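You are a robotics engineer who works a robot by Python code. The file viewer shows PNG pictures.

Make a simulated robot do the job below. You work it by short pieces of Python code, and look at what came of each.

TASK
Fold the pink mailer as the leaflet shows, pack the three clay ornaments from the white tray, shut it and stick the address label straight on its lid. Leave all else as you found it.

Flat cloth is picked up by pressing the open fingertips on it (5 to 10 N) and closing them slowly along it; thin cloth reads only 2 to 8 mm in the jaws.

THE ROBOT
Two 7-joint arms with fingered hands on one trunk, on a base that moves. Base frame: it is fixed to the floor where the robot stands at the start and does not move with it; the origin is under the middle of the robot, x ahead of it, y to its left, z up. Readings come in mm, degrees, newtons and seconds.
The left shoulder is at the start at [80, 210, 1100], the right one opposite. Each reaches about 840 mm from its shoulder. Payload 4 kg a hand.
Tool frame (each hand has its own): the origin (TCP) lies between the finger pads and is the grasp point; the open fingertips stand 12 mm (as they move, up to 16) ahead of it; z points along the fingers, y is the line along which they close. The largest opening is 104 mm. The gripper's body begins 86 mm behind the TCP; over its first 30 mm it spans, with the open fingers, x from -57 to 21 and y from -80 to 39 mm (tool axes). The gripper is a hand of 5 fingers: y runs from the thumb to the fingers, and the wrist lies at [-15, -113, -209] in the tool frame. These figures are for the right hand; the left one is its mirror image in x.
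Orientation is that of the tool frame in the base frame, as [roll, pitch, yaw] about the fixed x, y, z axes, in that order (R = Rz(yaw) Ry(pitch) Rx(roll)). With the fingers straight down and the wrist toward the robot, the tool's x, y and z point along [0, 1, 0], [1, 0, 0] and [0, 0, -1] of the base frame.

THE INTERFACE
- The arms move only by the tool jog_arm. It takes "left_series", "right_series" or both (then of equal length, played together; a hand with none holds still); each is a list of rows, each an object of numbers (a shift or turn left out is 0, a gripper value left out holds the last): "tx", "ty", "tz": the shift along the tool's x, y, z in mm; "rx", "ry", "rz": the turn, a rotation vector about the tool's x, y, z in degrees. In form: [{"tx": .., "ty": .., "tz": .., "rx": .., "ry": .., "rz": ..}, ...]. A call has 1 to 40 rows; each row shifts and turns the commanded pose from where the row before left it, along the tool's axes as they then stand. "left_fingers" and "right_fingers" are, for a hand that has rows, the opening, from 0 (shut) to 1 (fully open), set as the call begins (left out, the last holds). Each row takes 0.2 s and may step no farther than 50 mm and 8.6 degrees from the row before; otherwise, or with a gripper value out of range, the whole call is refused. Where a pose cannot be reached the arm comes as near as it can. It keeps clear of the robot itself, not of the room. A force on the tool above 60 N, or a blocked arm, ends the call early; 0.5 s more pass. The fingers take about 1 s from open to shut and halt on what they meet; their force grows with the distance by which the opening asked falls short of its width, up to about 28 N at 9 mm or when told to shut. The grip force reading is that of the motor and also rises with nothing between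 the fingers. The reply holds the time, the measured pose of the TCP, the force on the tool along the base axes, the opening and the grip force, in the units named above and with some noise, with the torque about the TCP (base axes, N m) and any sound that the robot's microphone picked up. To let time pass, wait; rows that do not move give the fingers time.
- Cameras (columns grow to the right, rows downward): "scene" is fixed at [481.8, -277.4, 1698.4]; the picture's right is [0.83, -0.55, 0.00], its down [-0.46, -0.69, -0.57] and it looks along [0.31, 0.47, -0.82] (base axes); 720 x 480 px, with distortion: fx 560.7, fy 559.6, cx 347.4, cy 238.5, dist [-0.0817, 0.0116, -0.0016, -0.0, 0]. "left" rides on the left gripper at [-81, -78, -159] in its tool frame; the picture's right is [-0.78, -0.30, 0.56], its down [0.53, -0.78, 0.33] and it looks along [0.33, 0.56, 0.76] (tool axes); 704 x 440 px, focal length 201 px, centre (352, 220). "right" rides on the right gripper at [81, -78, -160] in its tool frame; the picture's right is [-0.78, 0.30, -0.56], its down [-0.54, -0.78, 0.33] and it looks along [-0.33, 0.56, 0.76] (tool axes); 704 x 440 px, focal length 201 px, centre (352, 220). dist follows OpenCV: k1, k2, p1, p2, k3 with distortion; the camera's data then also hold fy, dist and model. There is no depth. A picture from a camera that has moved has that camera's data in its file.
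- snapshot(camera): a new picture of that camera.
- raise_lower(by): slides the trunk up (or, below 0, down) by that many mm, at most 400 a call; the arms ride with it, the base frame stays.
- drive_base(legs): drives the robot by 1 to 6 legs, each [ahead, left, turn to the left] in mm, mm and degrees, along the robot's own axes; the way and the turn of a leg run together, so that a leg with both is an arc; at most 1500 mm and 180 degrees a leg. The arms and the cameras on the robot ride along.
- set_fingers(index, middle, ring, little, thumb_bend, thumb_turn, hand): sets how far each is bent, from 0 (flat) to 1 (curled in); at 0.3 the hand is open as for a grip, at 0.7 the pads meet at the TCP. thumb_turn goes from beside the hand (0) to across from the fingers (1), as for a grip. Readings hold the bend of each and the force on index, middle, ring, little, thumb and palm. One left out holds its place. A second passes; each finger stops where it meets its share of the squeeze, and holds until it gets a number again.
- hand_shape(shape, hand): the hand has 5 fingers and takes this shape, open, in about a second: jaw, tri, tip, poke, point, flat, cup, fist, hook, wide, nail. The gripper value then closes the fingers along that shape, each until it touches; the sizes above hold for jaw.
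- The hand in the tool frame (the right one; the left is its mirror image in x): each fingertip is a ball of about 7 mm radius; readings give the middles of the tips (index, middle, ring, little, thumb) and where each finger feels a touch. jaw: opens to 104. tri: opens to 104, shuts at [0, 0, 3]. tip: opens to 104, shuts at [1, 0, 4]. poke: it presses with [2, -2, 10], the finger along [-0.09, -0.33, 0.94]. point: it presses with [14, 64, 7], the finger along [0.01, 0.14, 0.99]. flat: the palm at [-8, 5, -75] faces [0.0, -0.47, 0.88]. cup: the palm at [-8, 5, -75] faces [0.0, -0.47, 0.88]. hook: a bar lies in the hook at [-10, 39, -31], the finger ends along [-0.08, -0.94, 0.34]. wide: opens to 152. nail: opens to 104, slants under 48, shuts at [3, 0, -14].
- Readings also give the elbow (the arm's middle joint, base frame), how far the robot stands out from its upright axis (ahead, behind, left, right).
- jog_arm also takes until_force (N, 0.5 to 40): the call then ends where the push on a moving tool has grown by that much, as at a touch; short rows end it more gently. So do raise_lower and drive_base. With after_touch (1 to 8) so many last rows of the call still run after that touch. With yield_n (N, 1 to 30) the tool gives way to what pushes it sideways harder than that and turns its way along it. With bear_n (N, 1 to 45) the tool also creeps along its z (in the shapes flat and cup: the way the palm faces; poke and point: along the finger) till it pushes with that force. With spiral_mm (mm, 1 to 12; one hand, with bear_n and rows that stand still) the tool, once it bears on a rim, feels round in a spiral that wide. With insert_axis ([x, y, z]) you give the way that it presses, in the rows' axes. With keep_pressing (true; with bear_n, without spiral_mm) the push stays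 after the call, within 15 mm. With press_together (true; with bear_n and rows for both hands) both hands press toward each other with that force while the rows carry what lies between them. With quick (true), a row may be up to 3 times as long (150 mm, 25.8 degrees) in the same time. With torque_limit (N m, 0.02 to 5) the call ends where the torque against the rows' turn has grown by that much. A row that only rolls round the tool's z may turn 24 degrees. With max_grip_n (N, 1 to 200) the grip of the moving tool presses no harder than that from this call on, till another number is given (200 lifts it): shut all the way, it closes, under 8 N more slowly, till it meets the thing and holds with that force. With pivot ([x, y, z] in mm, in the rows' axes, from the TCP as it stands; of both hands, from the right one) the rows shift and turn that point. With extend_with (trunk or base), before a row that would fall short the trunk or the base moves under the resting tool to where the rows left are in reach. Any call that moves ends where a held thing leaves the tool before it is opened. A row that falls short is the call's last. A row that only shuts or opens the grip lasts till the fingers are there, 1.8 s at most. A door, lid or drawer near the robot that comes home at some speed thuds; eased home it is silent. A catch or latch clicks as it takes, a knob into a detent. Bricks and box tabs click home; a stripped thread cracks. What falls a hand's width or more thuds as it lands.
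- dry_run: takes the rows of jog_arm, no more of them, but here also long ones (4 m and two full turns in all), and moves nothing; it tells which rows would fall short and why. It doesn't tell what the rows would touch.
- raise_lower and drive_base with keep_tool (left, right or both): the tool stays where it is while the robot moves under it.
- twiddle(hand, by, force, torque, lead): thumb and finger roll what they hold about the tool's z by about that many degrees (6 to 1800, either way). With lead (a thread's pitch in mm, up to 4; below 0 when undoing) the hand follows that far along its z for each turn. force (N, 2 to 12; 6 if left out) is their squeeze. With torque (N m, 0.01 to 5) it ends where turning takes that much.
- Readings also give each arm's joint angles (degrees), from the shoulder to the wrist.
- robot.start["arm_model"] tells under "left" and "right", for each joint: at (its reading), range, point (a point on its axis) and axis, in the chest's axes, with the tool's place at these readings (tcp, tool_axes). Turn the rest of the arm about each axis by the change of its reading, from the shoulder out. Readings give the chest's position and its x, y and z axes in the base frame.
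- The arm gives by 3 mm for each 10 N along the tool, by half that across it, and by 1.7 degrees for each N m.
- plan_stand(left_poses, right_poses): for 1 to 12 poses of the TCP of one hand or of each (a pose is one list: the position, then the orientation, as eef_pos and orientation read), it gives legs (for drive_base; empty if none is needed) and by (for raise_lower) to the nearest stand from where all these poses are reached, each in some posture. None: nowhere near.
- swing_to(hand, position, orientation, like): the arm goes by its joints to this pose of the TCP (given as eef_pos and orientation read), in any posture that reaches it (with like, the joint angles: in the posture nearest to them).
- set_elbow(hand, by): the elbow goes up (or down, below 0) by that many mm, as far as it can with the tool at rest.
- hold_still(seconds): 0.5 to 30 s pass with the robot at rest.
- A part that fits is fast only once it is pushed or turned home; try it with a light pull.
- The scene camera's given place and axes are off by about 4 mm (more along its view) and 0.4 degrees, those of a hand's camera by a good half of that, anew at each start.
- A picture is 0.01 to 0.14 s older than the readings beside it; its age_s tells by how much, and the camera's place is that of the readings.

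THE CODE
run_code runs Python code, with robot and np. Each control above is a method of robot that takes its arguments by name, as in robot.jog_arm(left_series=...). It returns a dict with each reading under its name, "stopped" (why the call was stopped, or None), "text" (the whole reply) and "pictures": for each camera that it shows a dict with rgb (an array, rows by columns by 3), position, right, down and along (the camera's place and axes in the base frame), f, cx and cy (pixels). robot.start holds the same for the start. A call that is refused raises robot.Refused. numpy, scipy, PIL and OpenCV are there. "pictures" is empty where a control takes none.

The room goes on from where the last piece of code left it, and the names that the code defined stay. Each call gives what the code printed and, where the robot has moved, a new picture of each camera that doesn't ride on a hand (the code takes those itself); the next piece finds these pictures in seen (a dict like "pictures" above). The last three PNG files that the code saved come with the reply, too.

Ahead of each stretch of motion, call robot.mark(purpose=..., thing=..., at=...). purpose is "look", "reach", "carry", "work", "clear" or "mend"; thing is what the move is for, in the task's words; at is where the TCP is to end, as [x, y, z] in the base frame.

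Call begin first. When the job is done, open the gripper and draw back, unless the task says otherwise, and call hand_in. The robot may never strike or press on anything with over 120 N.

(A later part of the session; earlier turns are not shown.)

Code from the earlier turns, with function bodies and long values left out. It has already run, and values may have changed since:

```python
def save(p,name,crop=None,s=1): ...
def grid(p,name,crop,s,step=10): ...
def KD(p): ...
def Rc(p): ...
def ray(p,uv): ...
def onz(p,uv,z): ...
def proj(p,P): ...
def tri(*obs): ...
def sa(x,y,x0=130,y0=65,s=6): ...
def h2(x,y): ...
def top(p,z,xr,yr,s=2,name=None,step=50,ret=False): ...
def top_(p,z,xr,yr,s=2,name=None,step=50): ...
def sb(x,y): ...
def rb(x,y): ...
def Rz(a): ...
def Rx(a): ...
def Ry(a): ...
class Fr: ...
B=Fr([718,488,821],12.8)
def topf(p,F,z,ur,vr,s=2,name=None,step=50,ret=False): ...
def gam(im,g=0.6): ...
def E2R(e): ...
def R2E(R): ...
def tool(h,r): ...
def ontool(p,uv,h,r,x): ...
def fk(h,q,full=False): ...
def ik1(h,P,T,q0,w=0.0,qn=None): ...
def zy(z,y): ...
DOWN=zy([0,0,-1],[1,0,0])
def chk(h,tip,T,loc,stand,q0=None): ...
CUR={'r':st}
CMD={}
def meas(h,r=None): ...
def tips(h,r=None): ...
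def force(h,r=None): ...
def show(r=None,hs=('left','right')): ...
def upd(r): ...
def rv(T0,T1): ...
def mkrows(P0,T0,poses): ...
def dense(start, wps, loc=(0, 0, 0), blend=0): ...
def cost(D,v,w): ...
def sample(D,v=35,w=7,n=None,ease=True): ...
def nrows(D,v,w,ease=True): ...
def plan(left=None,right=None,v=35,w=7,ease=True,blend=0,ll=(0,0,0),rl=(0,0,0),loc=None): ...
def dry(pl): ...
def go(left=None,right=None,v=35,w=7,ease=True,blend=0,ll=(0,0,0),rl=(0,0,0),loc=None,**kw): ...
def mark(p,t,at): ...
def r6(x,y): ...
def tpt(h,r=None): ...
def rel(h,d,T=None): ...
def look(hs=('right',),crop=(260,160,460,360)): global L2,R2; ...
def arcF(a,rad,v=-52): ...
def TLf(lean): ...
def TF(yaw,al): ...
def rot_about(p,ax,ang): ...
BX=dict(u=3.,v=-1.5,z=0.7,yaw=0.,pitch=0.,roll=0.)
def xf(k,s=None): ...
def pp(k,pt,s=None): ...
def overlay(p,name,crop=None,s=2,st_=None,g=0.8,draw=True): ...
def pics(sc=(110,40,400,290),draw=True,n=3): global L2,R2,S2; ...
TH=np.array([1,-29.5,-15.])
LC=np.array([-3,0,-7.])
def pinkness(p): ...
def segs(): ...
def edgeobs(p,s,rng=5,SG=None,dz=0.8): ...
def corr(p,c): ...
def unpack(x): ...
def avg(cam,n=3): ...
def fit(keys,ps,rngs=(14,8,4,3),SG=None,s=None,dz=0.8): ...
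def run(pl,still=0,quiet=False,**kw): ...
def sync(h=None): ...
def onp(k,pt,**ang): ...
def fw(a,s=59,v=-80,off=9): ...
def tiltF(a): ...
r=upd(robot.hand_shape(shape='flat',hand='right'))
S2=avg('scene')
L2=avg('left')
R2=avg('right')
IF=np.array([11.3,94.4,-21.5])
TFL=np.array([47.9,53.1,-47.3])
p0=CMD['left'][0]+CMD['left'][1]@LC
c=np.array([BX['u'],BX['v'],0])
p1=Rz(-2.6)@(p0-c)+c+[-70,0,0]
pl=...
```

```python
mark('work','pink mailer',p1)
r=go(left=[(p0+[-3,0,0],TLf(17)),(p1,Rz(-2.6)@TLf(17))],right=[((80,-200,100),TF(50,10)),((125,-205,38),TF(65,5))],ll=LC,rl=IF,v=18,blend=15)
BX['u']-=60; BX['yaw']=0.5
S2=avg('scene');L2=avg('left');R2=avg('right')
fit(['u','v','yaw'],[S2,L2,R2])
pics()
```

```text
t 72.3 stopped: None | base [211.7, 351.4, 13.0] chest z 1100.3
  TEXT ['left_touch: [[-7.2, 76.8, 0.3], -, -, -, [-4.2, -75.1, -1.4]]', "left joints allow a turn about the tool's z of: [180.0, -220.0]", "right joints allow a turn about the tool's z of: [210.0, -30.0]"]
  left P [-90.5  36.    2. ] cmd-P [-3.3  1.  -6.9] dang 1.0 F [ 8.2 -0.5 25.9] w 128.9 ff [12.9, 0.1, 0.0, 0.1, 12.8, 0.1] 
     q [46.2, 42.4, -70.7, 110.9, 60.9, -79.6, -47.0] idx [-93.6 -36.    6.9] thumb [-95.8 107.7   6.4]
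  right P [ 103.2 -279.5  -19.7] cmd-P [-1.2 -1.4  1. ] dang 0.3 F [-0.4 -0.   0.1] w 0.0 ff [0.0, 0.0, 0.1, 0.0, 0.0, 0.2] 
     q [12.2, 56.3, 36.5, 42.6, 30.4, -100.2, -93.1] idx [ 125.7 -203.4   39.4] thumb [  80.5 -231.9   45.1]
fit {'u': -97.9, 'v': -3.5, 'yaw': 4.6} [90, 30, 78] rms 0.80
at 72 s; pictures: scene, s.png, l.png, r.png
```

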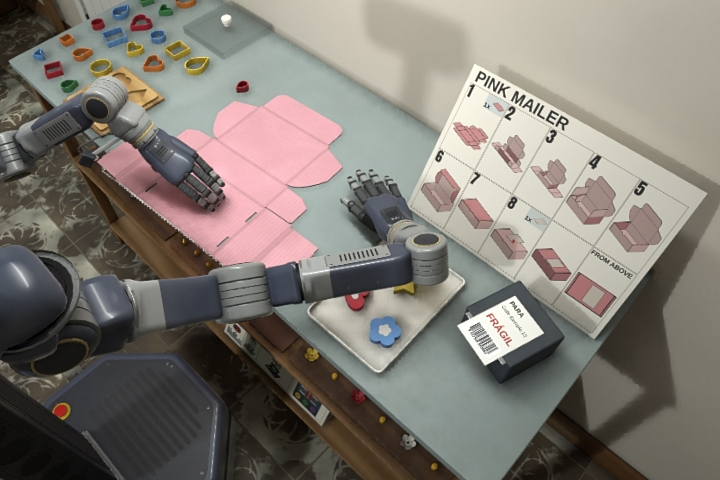

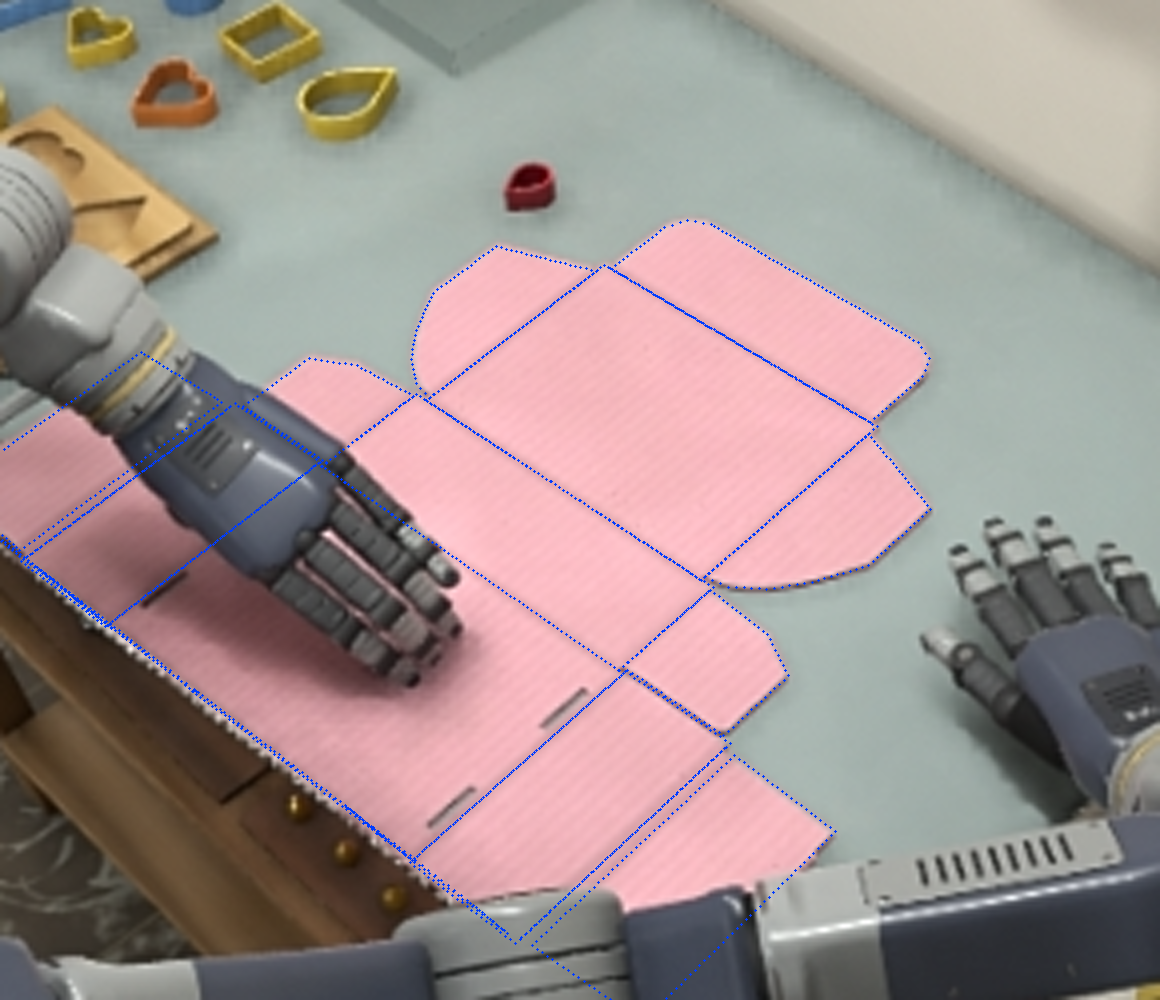

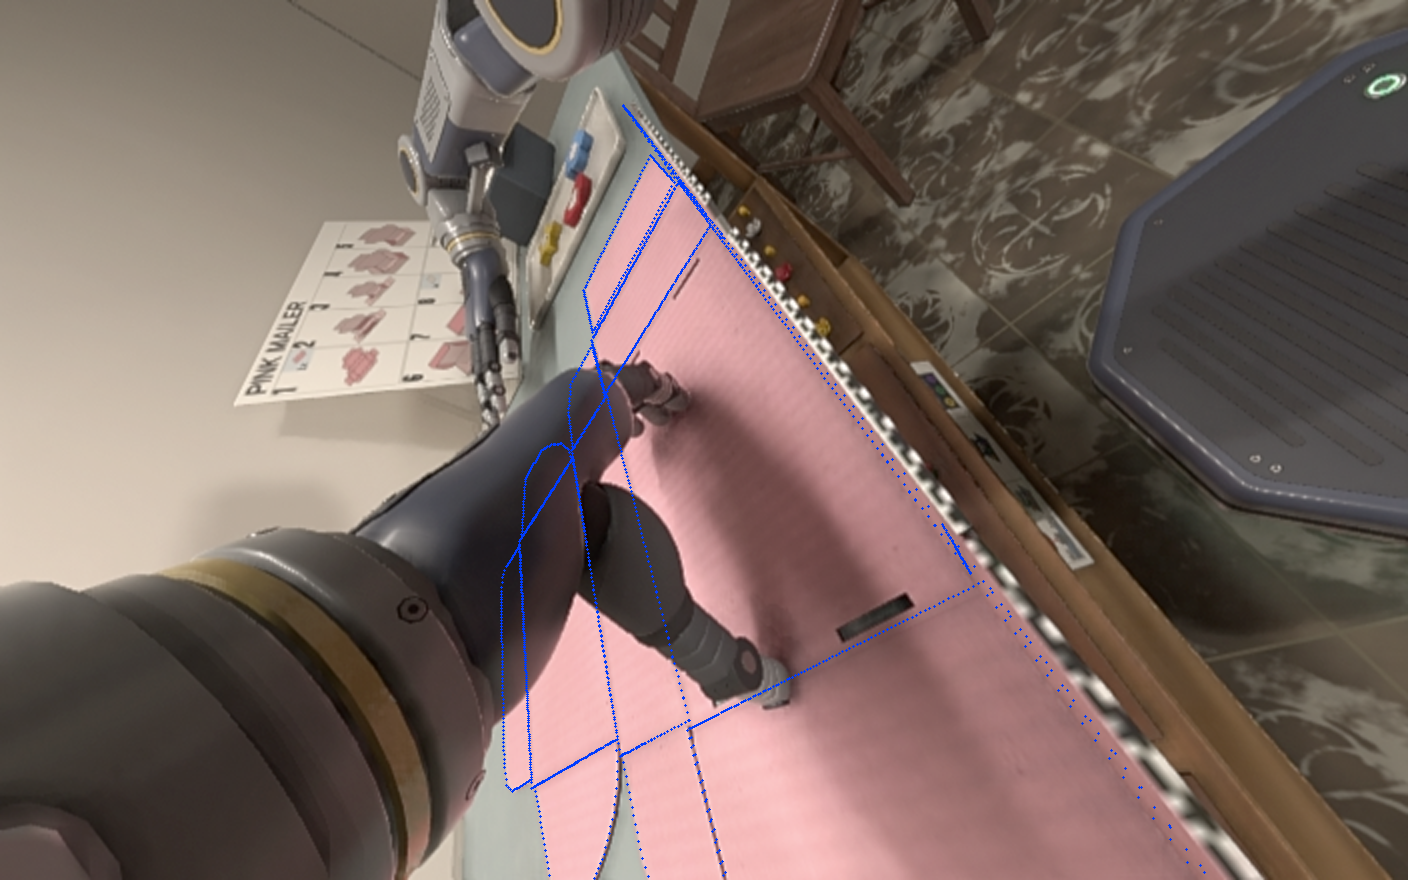

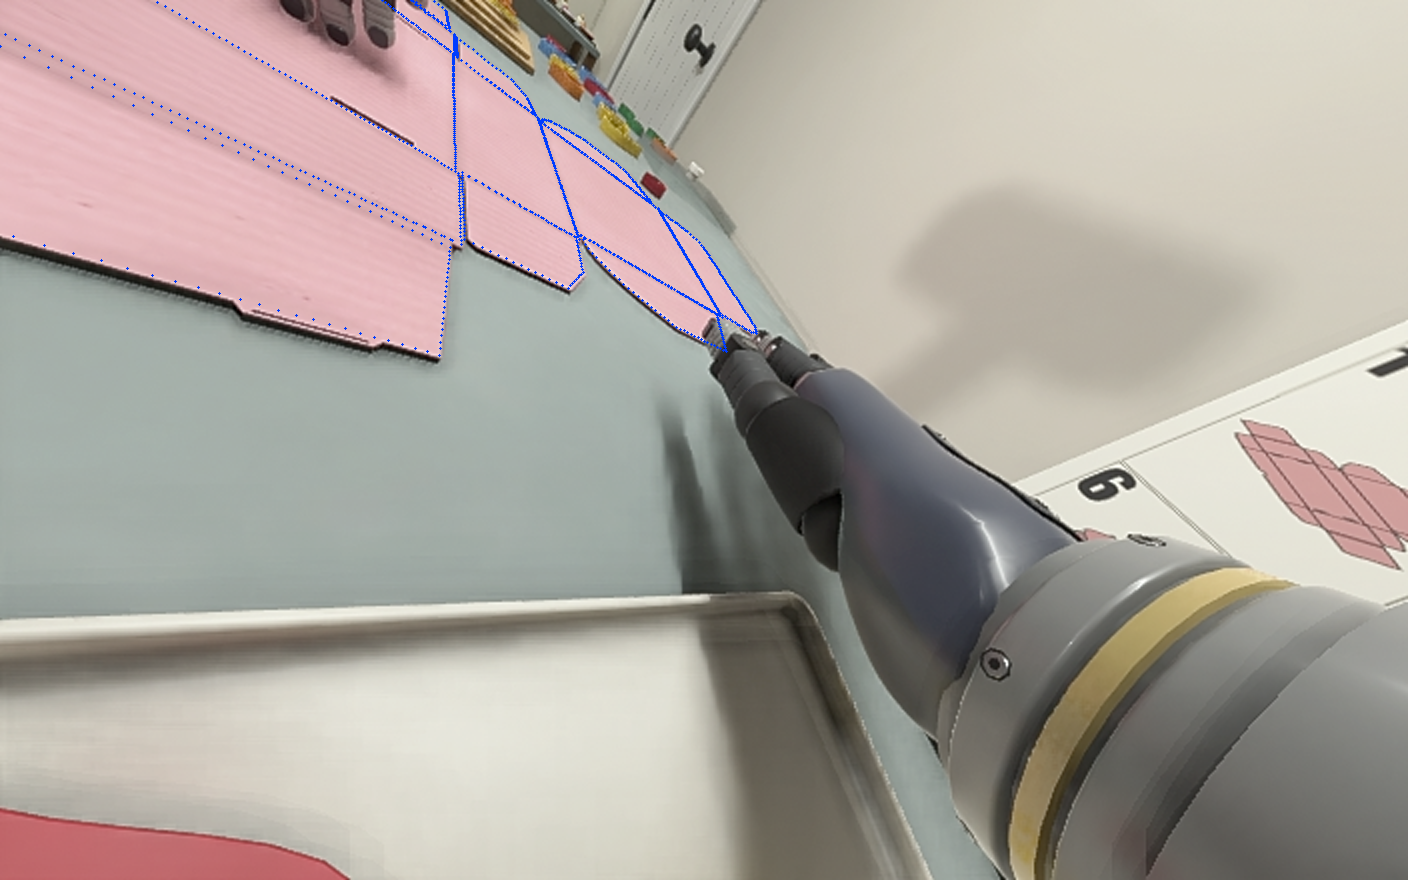

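```python
LC=np.array([-3.5,-0.5,-5.4])
def TLs(lean): return Ry(-lean)@Rz(-88)@DOWN
sync('left'); p0=CMD['left'][0]+CMD['left'][1]@LC; print(p0)
mark('work','pink mailer',(-177,0,8))
r=go(left=[((p0[0]+2,p0[1],18),None),((-140,0,16),TLs(6))],ll=LC,v=16,blend=6,quiet=True)
r=go(left=[((-160,0,13.5),None),((-178,0,13.5),None)],ll=LC,v=7)
BX['u']=-113; BX['yaw']=0.5
S2=avg('scene');L2=avg('left');R2=avg('right')
fit(['u','v','yaw'],[S2,L2,R2])
pics(sc=(90,60,380,310))
```

```text
[-99.4  36.6  -2.1]
t 76.4 stopped: None | base [211.7, 351.4, 13.0] chest z 1100.9
  TEXT ["left joints allow a turn about the tool's z of: [180.0, -90.0]"]
  left P [-173.9    2.     6.7] cmd-P [-0.1 -2.4  1.8] dang 0.7 F [ 0.4  1.3 -0.8] w 128.7 ff [0.3, 0.0, 0.1, 0.0, 0.0, 0.1] 
     q [41.5, 41.0, -73.3, 118.3, 62.0, -87.1, -30.0] idx [-178.6  -69.3   10.8] thumb [-176.2   74.2   12.4]
fit {'u': -115.2, 'v': -5.0, 'yaw': 3.7} [94, 12, 80] rms 0.79
at 76 s; pictures: scene, s.png, l.png, r.png
```

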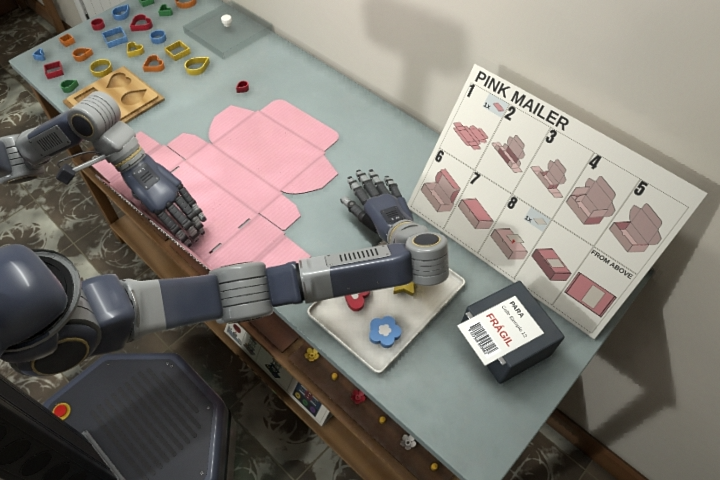

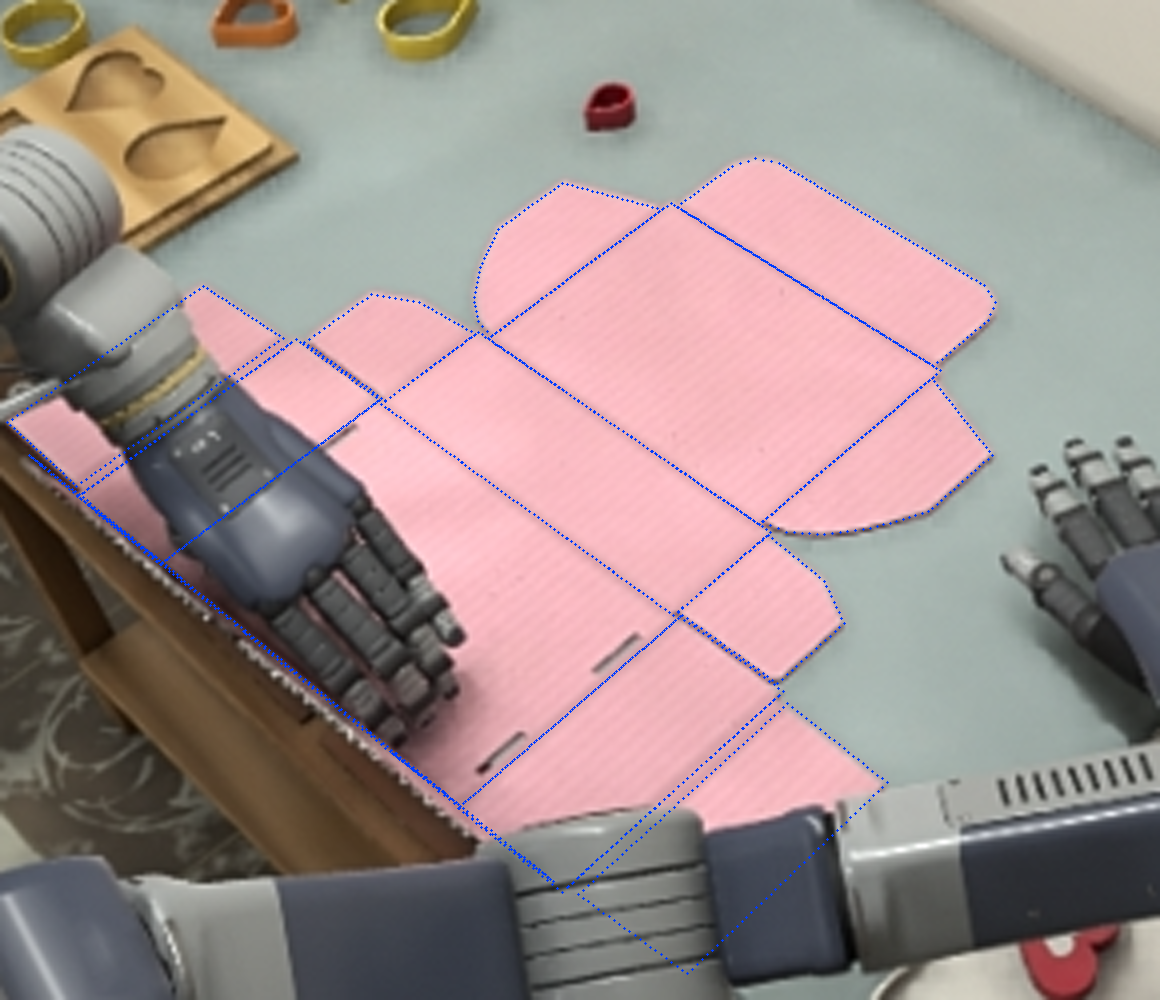

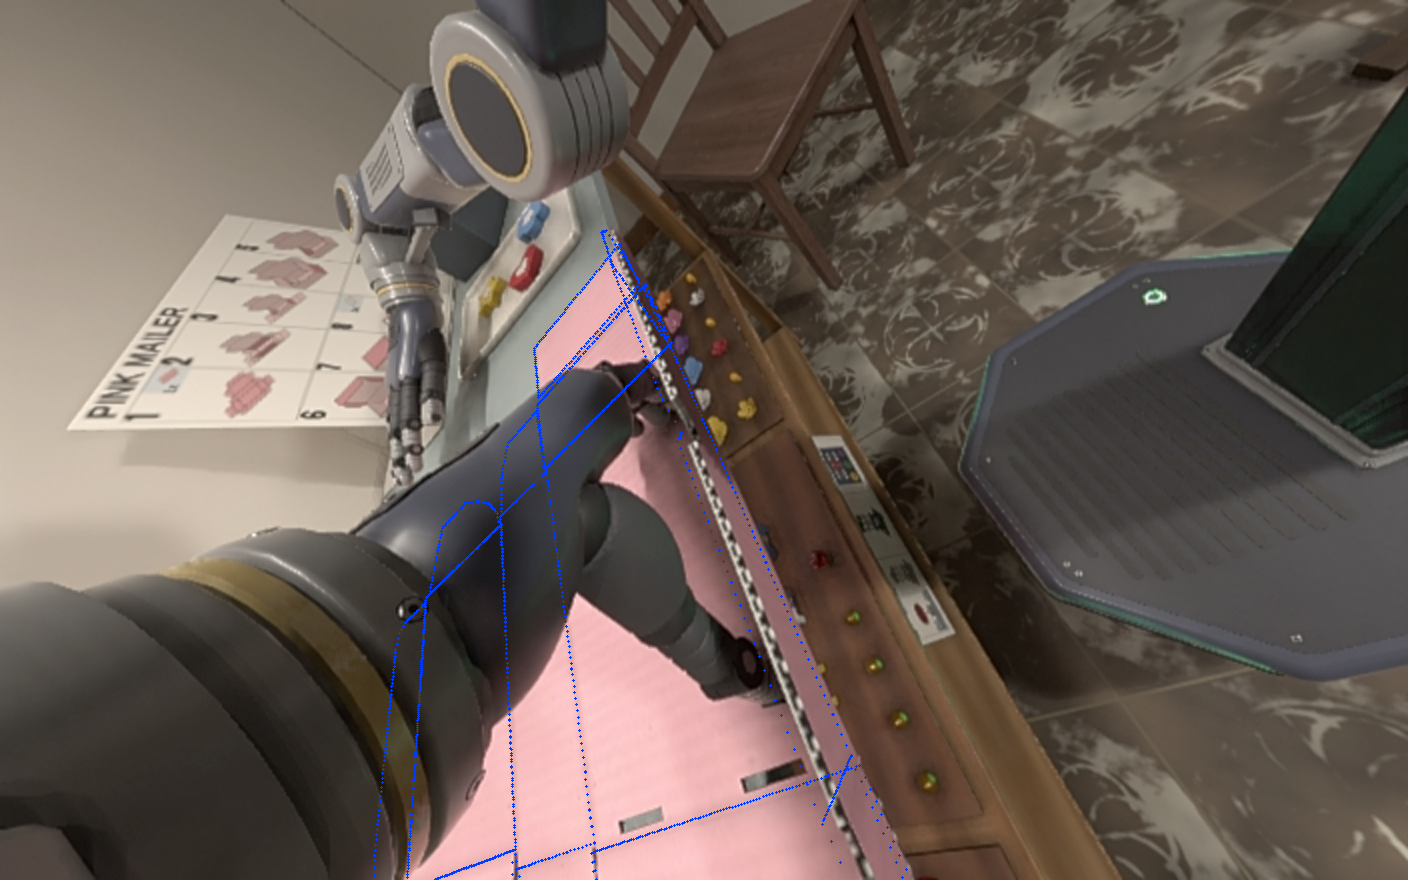

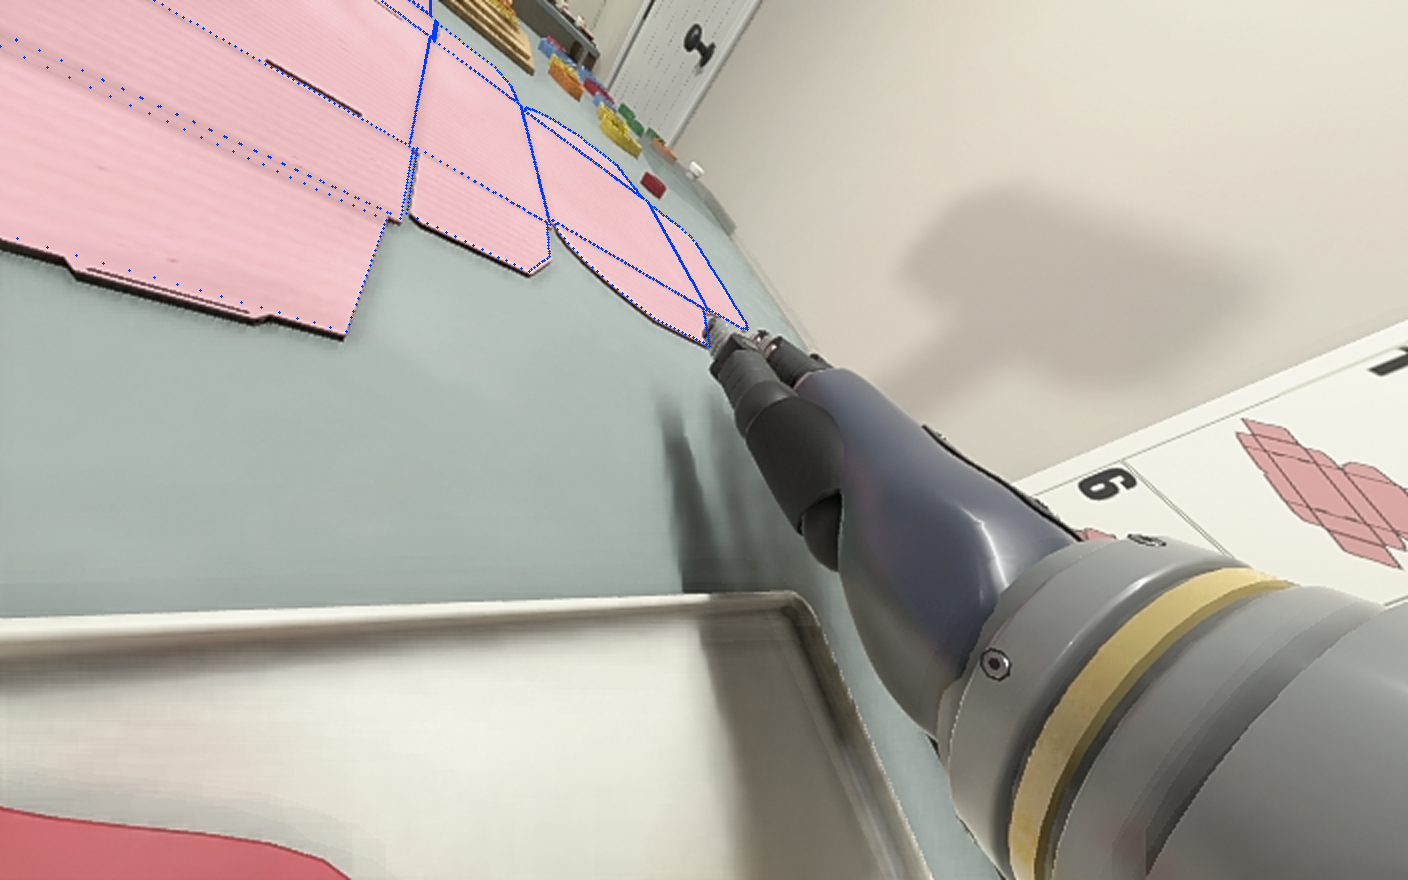

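```python
mark('work','pink mailer',(-178,0,-4))
r=go(left=[((-178,0,9),None),((-179.5,0,1.0),TLs(20))],ll=LC,v=4,w=2.5)
BX.update(pitch=12,z=9,u=-116)
S2=avg('scene');L2=avg('left');R2=avg('right')
fit(['u','v','yaw','z','pitch','K','lid'],[S2,L2,R2],rngs=(20,14,8,4,3))
pics(sc=(90,60,380,310))
```

```text
t 78.4 stopped: None | base [211.7, 351.4, 13.0] chest z 1100.4
  TEXT ['left_touch: [-, [6.5, 75.8, 3.1], -, -, [0.0, -71.2, 0.7]]', "left joints allow a turn about the tool's z of: [220.0, -240.0]"]
  left P [-173.6    1.3   -2.4] cmd-P [-0.7 -1.7 -0.5] dang 0.7 F [-1.7  0.2  6.4] w 130.4 ff [0.2, 5.0, 0.0, 0.0, 1.3, 0.0] 
     q [53.7, 32.9, -87.0, 127.1, 45.5, -80.0, -37.6] idx [-179.6  -69.9    1.6] thumb [-176.8   73.4    1.6]
fit {'u': -117.8, 'v': -4.2, 'yaw': 3.8, 'z': 15.6, 'pitch': 12.0, 'K': 8.4, 'lid': -4.7} [98, 8, 46] rms 1.07
at 78 s; pictures: scene, s.png, l.png, r.png
```

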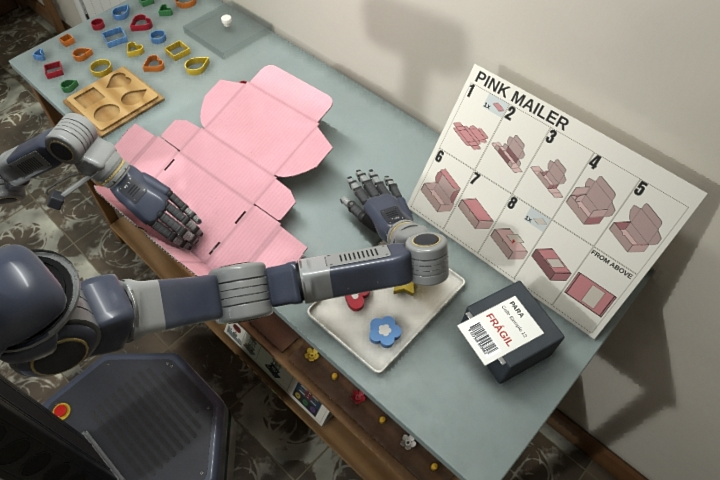

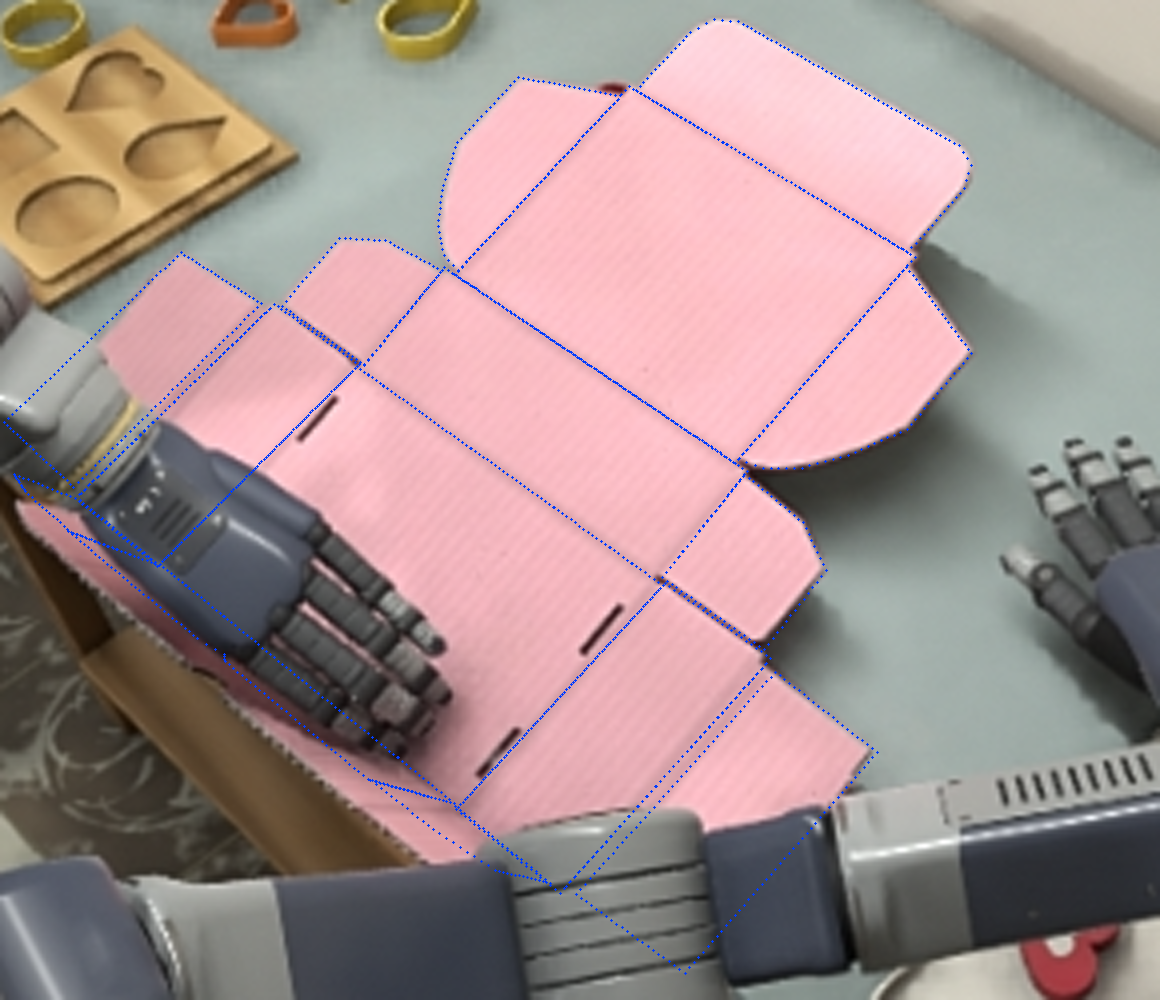

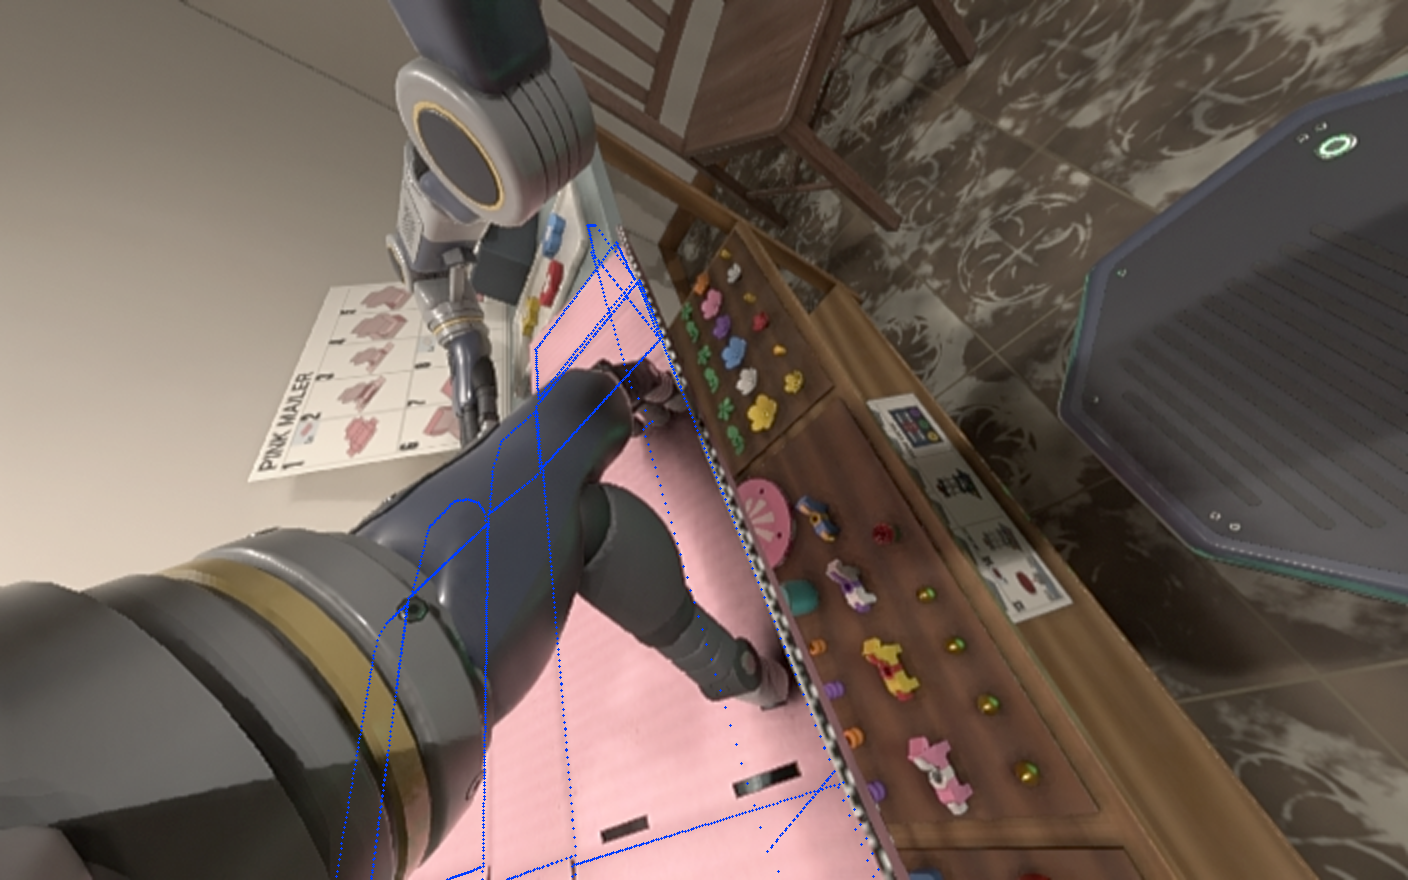

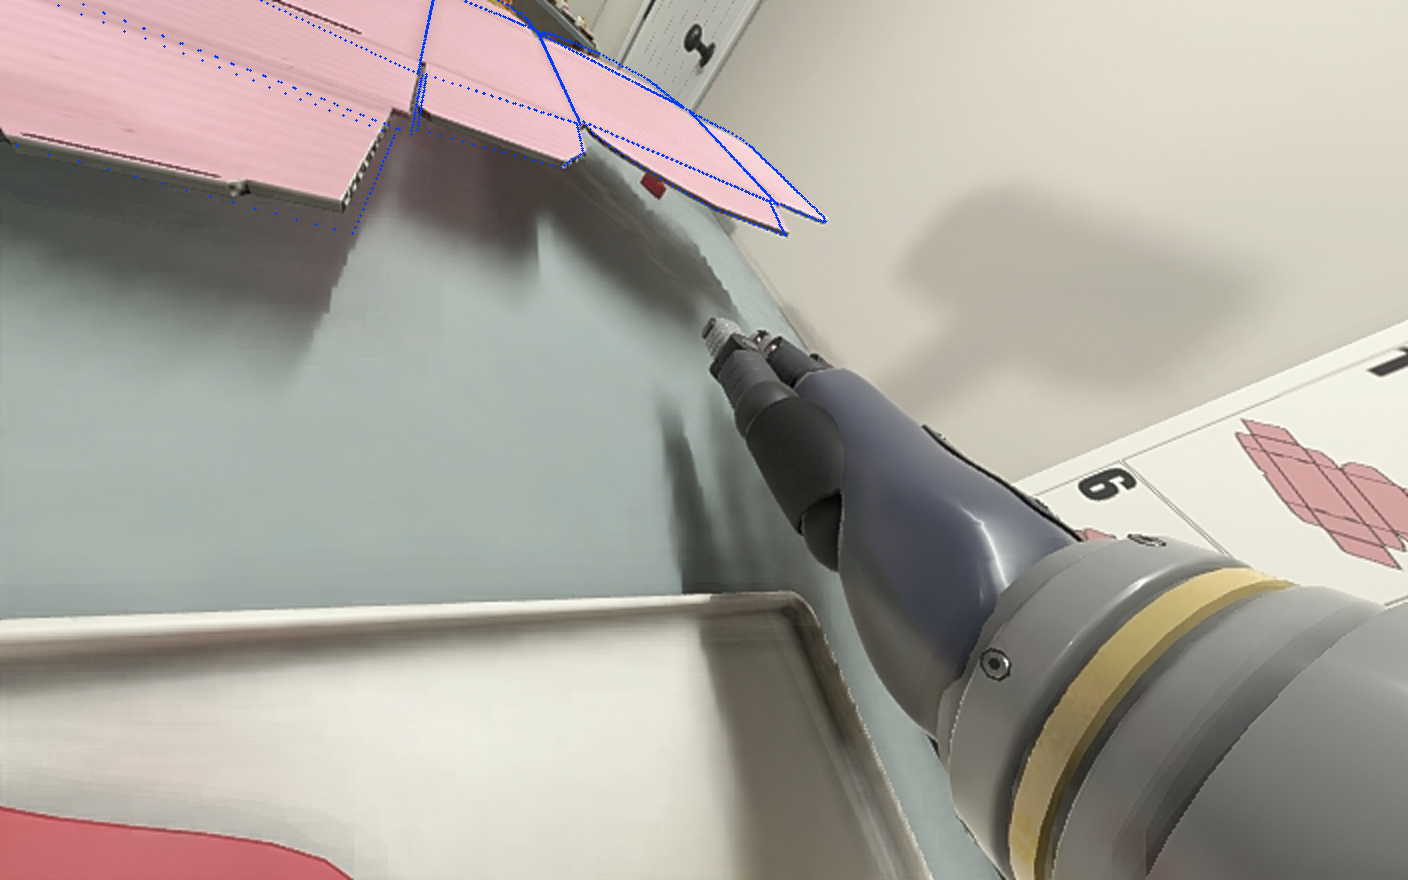

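```python
BX.update(K=0,lid=0,pitch=17,z=12)
fit(['u','v','yaw','z','pitch','roll','K'],[S2,R2],rngs=(10,8,4,3))
print(pp('lid',[(201,-112),(252,-162),(135,-152)]))
mark('reach','lid of the pink mailer',(110,-150,-10))
r=go(right=[((88,-170,40),TF(68,2)),((92,-103,38),TF(72,0))],rl=TFL,v=25,blend=10)
mark('reach','floor of the pink mailer',(-112,-12,2))
r=go(left=[((-178,0,9),TLs(14)),((-172,-3,24),TLs(14))],ll=LC,v=5,w=3,quiet=True)
BX.update(pitch=11,z=8,K=0,roll=0)
S2=avg('scene');L2=avg('left');R2=avg('right')
fit(['u','v','yaw','z','pitch','roll','K'],[S2,R2],rngs=(20,14,8,4,3))
show(); pics(sc=(90,60,380,310))
```

```text
fit {'u': -115.8, 'v': -3.1, 'yaw': 3.8, 'z': 9.5, 'pitch': 19.1, 'roll': -0.8, 'K': -2.8} [101, 42] rms 0.54
[[  82.5 -102.3   70.8]
 [ 134.4 -149.    85.7]
 [  21.7 -146.4   52.8]]
t 80.9 stopped: None | base [211.6, 351.4, 13.0] chest z 1100.4
  TEXT ['left_touch: [-, [7.1, 75.6, 3.7], -, -, [-0.6, -73.1, 0.9]]', "right joints allow a turn about the tool's z of: [190.0, -20.0]"]
  right P [ 132.2 -141.8  -29.5] cmd-P [-2.2  0.5  0.8] dang 0.2 F [0.3 0.3 0. ] w 0.0 ff [0.0, 0.0, 0.0, 0.0, 0.1, 0.0] 
     q [0.4, 57.2, 36.4, 34.9, 35.1, -90.5, -93.9] idx [142.9 -68.6  36.2] thumb [ 101.7 -103.    37.9]
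fit {'u': -119.4, 'v': -5.5, 'yaw': 3.8, 'z': 34.2, 'pitch': -4.8, 'roll': -0.7, 'K': 17.3} [84, 26] rms 0.62
t 82.6 stopped: None | base [211.7, 351.4, 13.0] chest z 1100.0
  TEXT ["left joints allow a turn about the tool's z of: [200.0, -100.0]"]
  left P [-166.5   -1.1   16.5] cmd-P [-0.8 -2.2  3.1] dang 0.8 F [ 0.  -0.8  0.4] w 130.2 ff [0.0, 0.0, 0.0, 0.0, 0.0, 0.0] 
     q [42.2, 40.1, -74.5, 122.6, 55.8, -85.2, -31.5] idx [-170.9  -72.    21. ] thumb [-169.7   72.    21.9]
  right P [ 132.4 -142.   -29.5] cmd-P [-2.5  0.7  0.8] dang 0.2 F [ 0.3 -0.4 -0.4] w 0.0 ff [0.1, 0.0, 0.0, 0.0, 0.1, 0.2] 
     q [0.3, 57.1, 36.4, 35.2, 35.1, -90.7, -93.8] idx [143.4 -68.6  36. ] thumb [ 102.2 -103.    37.9]
at 83 s; pictures: scene, s.png, l.png, r.png
```

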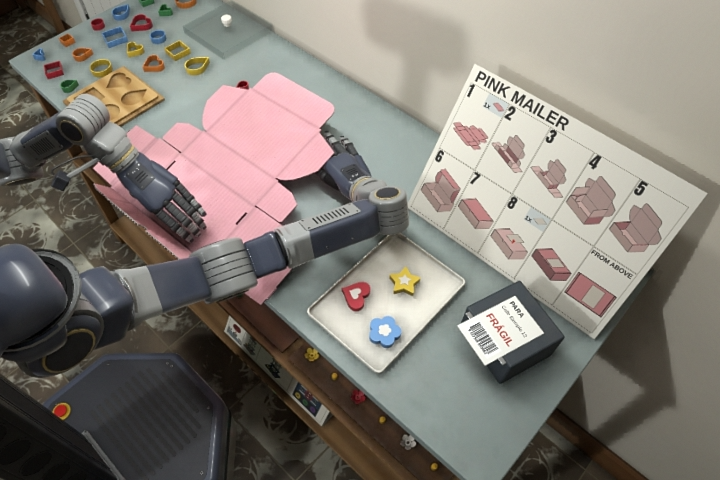

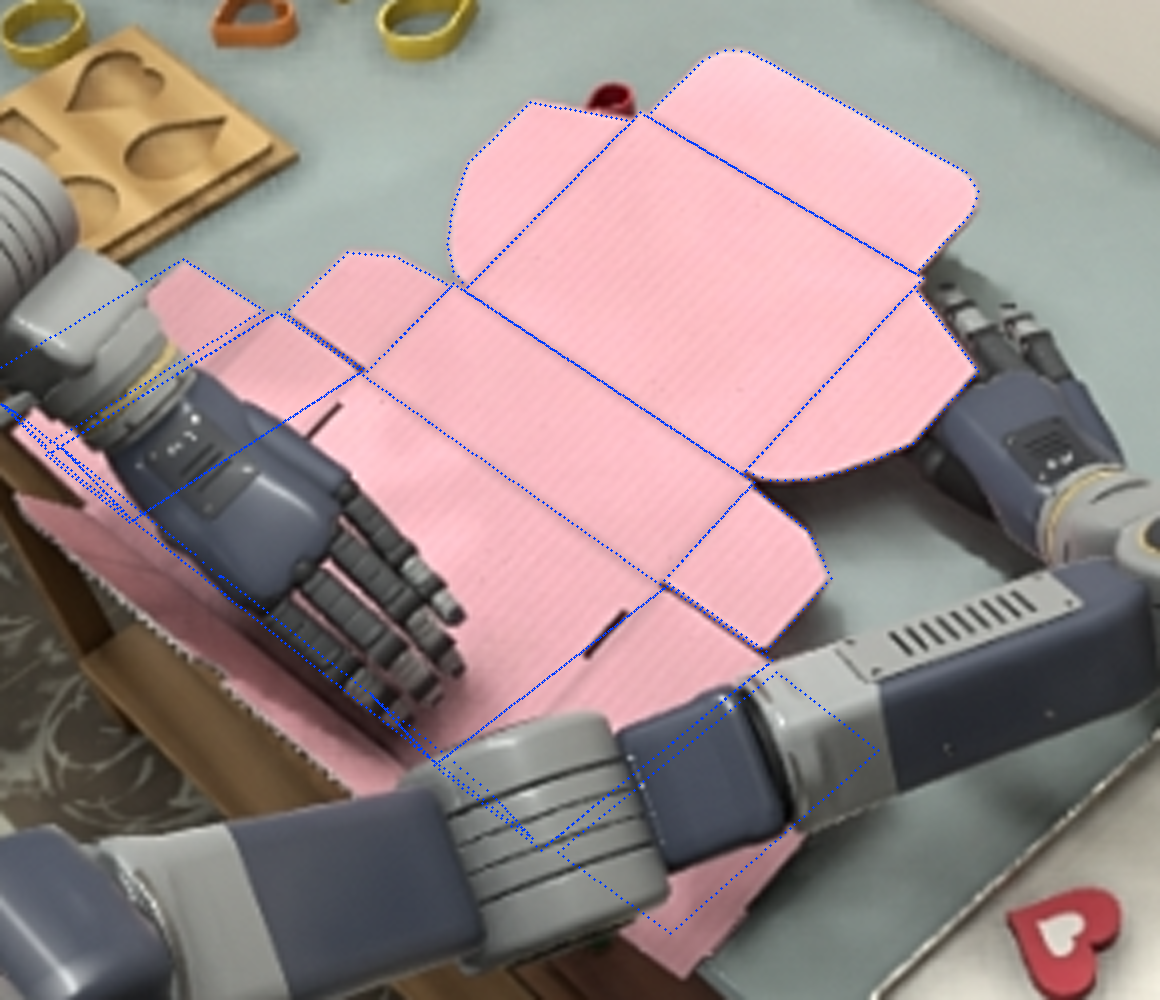

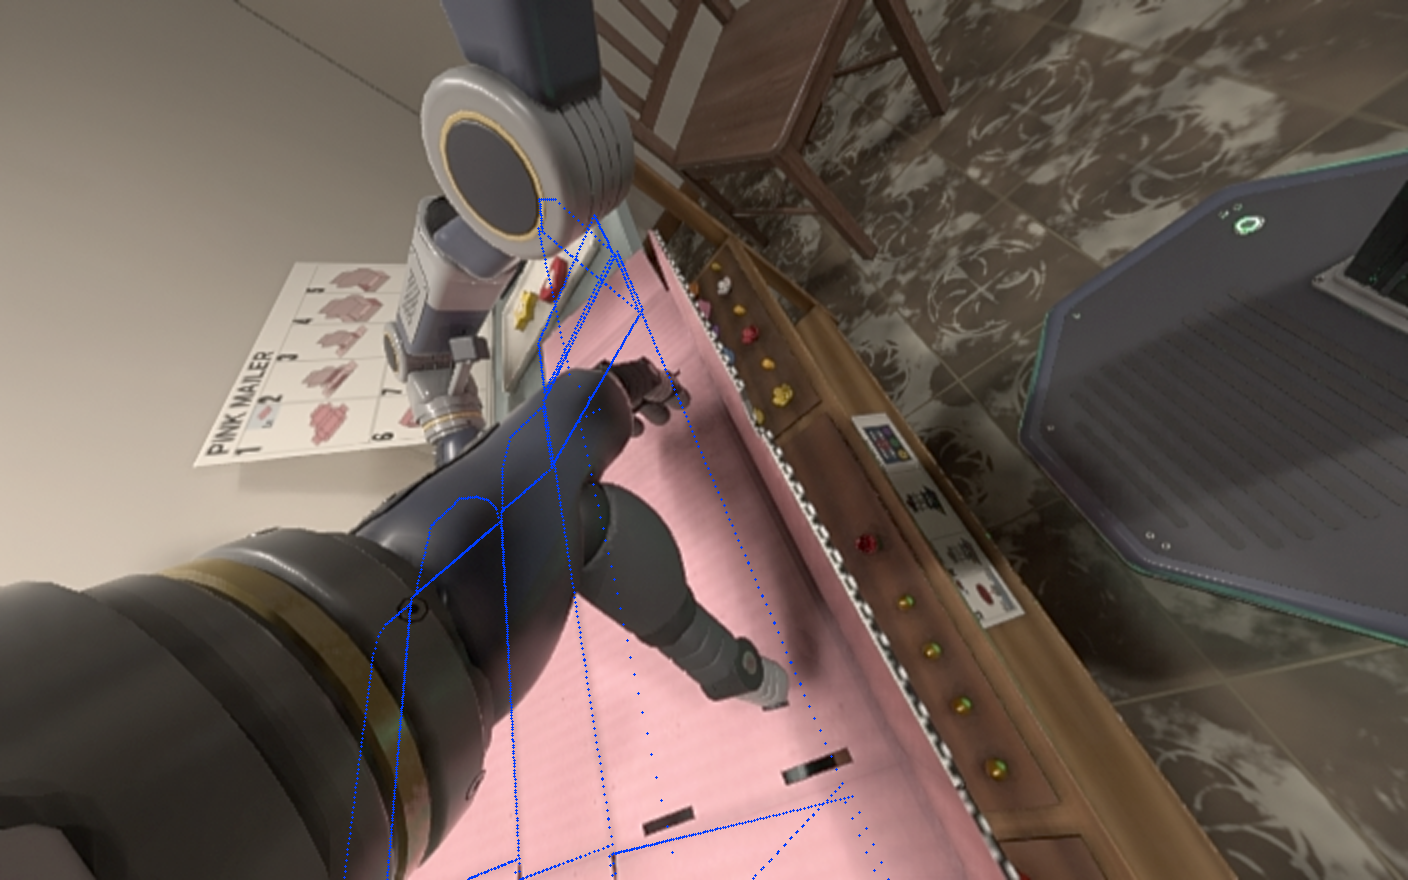

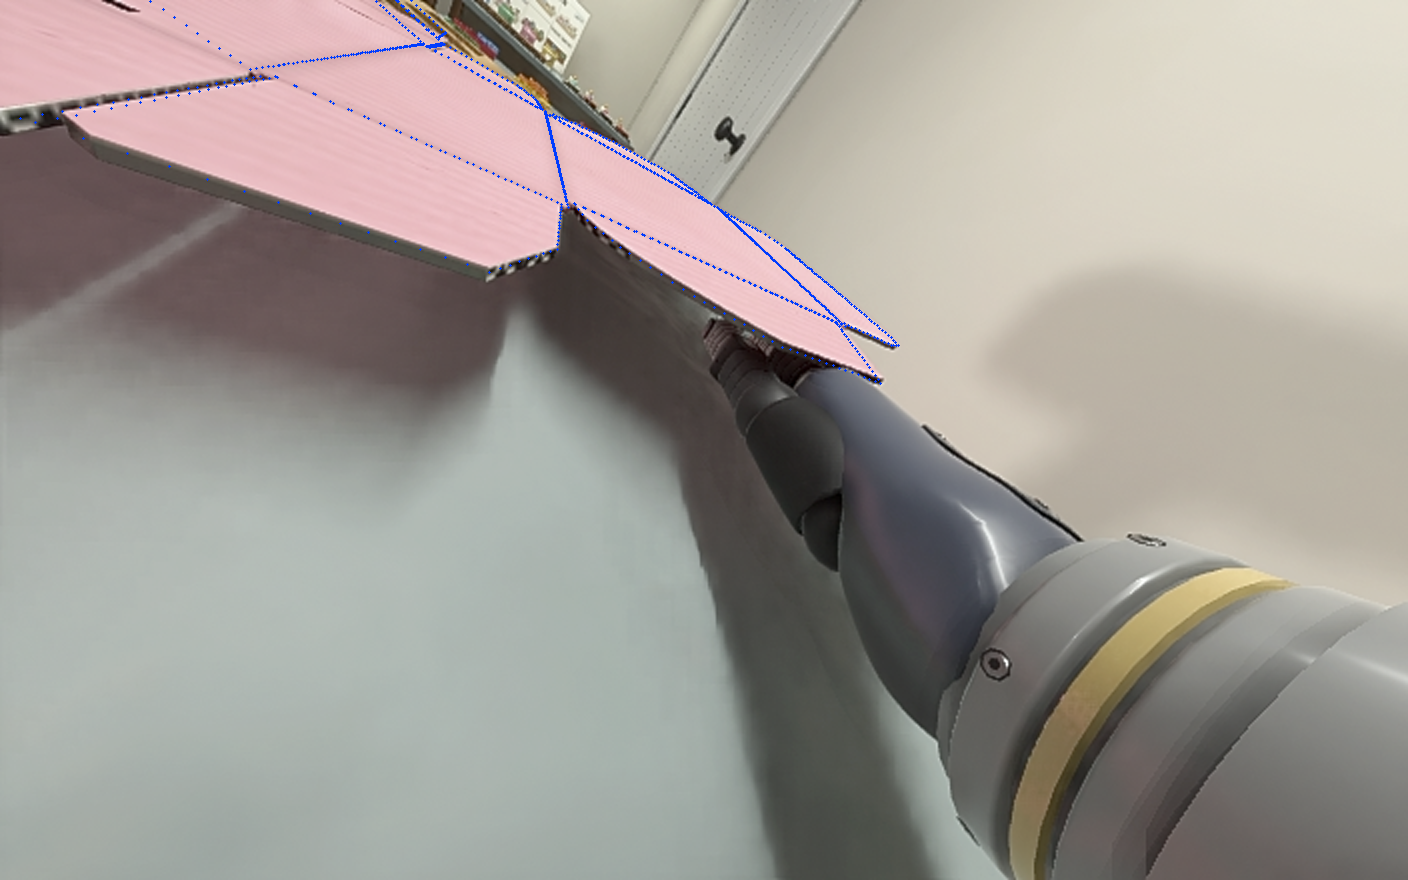

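```python
BX.update(pitch=14,z=9.5,K=-2,roll=0,u=-116,v=-4)
fit(['u','v','yaw','z','pitch','roll'],[S2,R2],rngs=(8,4,3))
print('elbow',B.l(CUR['r']['right_elbow']),B.l(CUR['r']['left_elbow']))
def TLb(lean): return Rz(BX['yaw'])@TLs(lean)
mark('work','floor of the pink mailer',(-112,-12,2))
r=go(left=[((-135,-8,32),TLb(20)),((-114,-12,30),TLb(20))],ll=LC,v=15,blend=6,quiet=True)
r=go(left=[((-113,-12,8),TLb(17)),((-112,-12,0),TLb(17))],ll=LC,v=6)
show(r,['right'])
BX.update(pitch=0,z=0.9,roll=0,K=14,lid=6)
S2=avg('scene');L2=avg('left');R2=avg('right')
fit(['u','v','yaw','K','lid','wR'],[S2,R2,L2],rngs=(20,14,8,4,3))
pics(sc=(90,60,380,310))
```

```text
fit {'u': -117.3, 'v': -5.0, 'yaw': 3.9, 'z': 10.1, 'pitch': 14.6, 'roll': -0.7} [81, 29] rms 0.47
elbow [-195.8 -223.1  101.3] [-314.5  326.9   46. ]
t 86.2 stopped: None | base [211.6, 351.4, 13.0] chest z 1098.8
  TEXT ['left_touch: [[-7.2, 77.6, -1.0], [7.3, 75.0, 2.5], -, -, [-1.2, -74.0, -0.3]]', 'right_touch: [[15.9, 69.1, -67.1], -, -, -, -]', "left joints allow a turn about the tool's z of: [190.0, -120.0]"]
  left P [-108.5  -10.2    2.5] cmd-P [ 1.4 -1.8 -6.6] dang 0.5 F [-1.5  3.4 21.3] w 130.0 ff [9.8, 1.3, 0.0, 0.0, 10.4, 0.0] 
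     q [38.0, 41.8, -72.9, 113.4, 51.6, -77.7, -33.5] idx [-106.8  -83.3    7.9] thumb [-115.5   61.5    7.5]
t 86.2 stopped: None | base [211.6, 351.4, 13.0] chest z 1098.8
  TEXT ['left_touch: [[-7.2, 77.6, -1.0], [7.3, 75.0, 2.5], -, -, [-1.2, -74.0, -0.3]]', 'right_touch: [[15.9, 69.1, -67.1], -, -, -, -]', "left joints allow a turn about the tool's z of: [190.0, -120.0]"]
  right P [ 130.3 -140.8  -29.6] cmd-P [-0.3 -0.5  0.9] dang 0.1 F [-0.2  0.1 -2.4] w 96.1 ff [1.0, 0.0, 0.0, 0.1, 0.1, 0.6] 
     q [0.4, 57.2, 36.3, 34.9, 35.0, -90.5, -93.9] idx [140.6 -68.8  40.8] thumb [  99.8 -101.7   37.7]
fit {'u': -117.5, 'v': -3.9, 'yaw': 4.2, 'K': 15.2, 'lid': 9.6, 'wR': 5.2} [81, 36, 13] rms 0.45
at 86 s; pictures: scene, s.png, l.png, r.png
```

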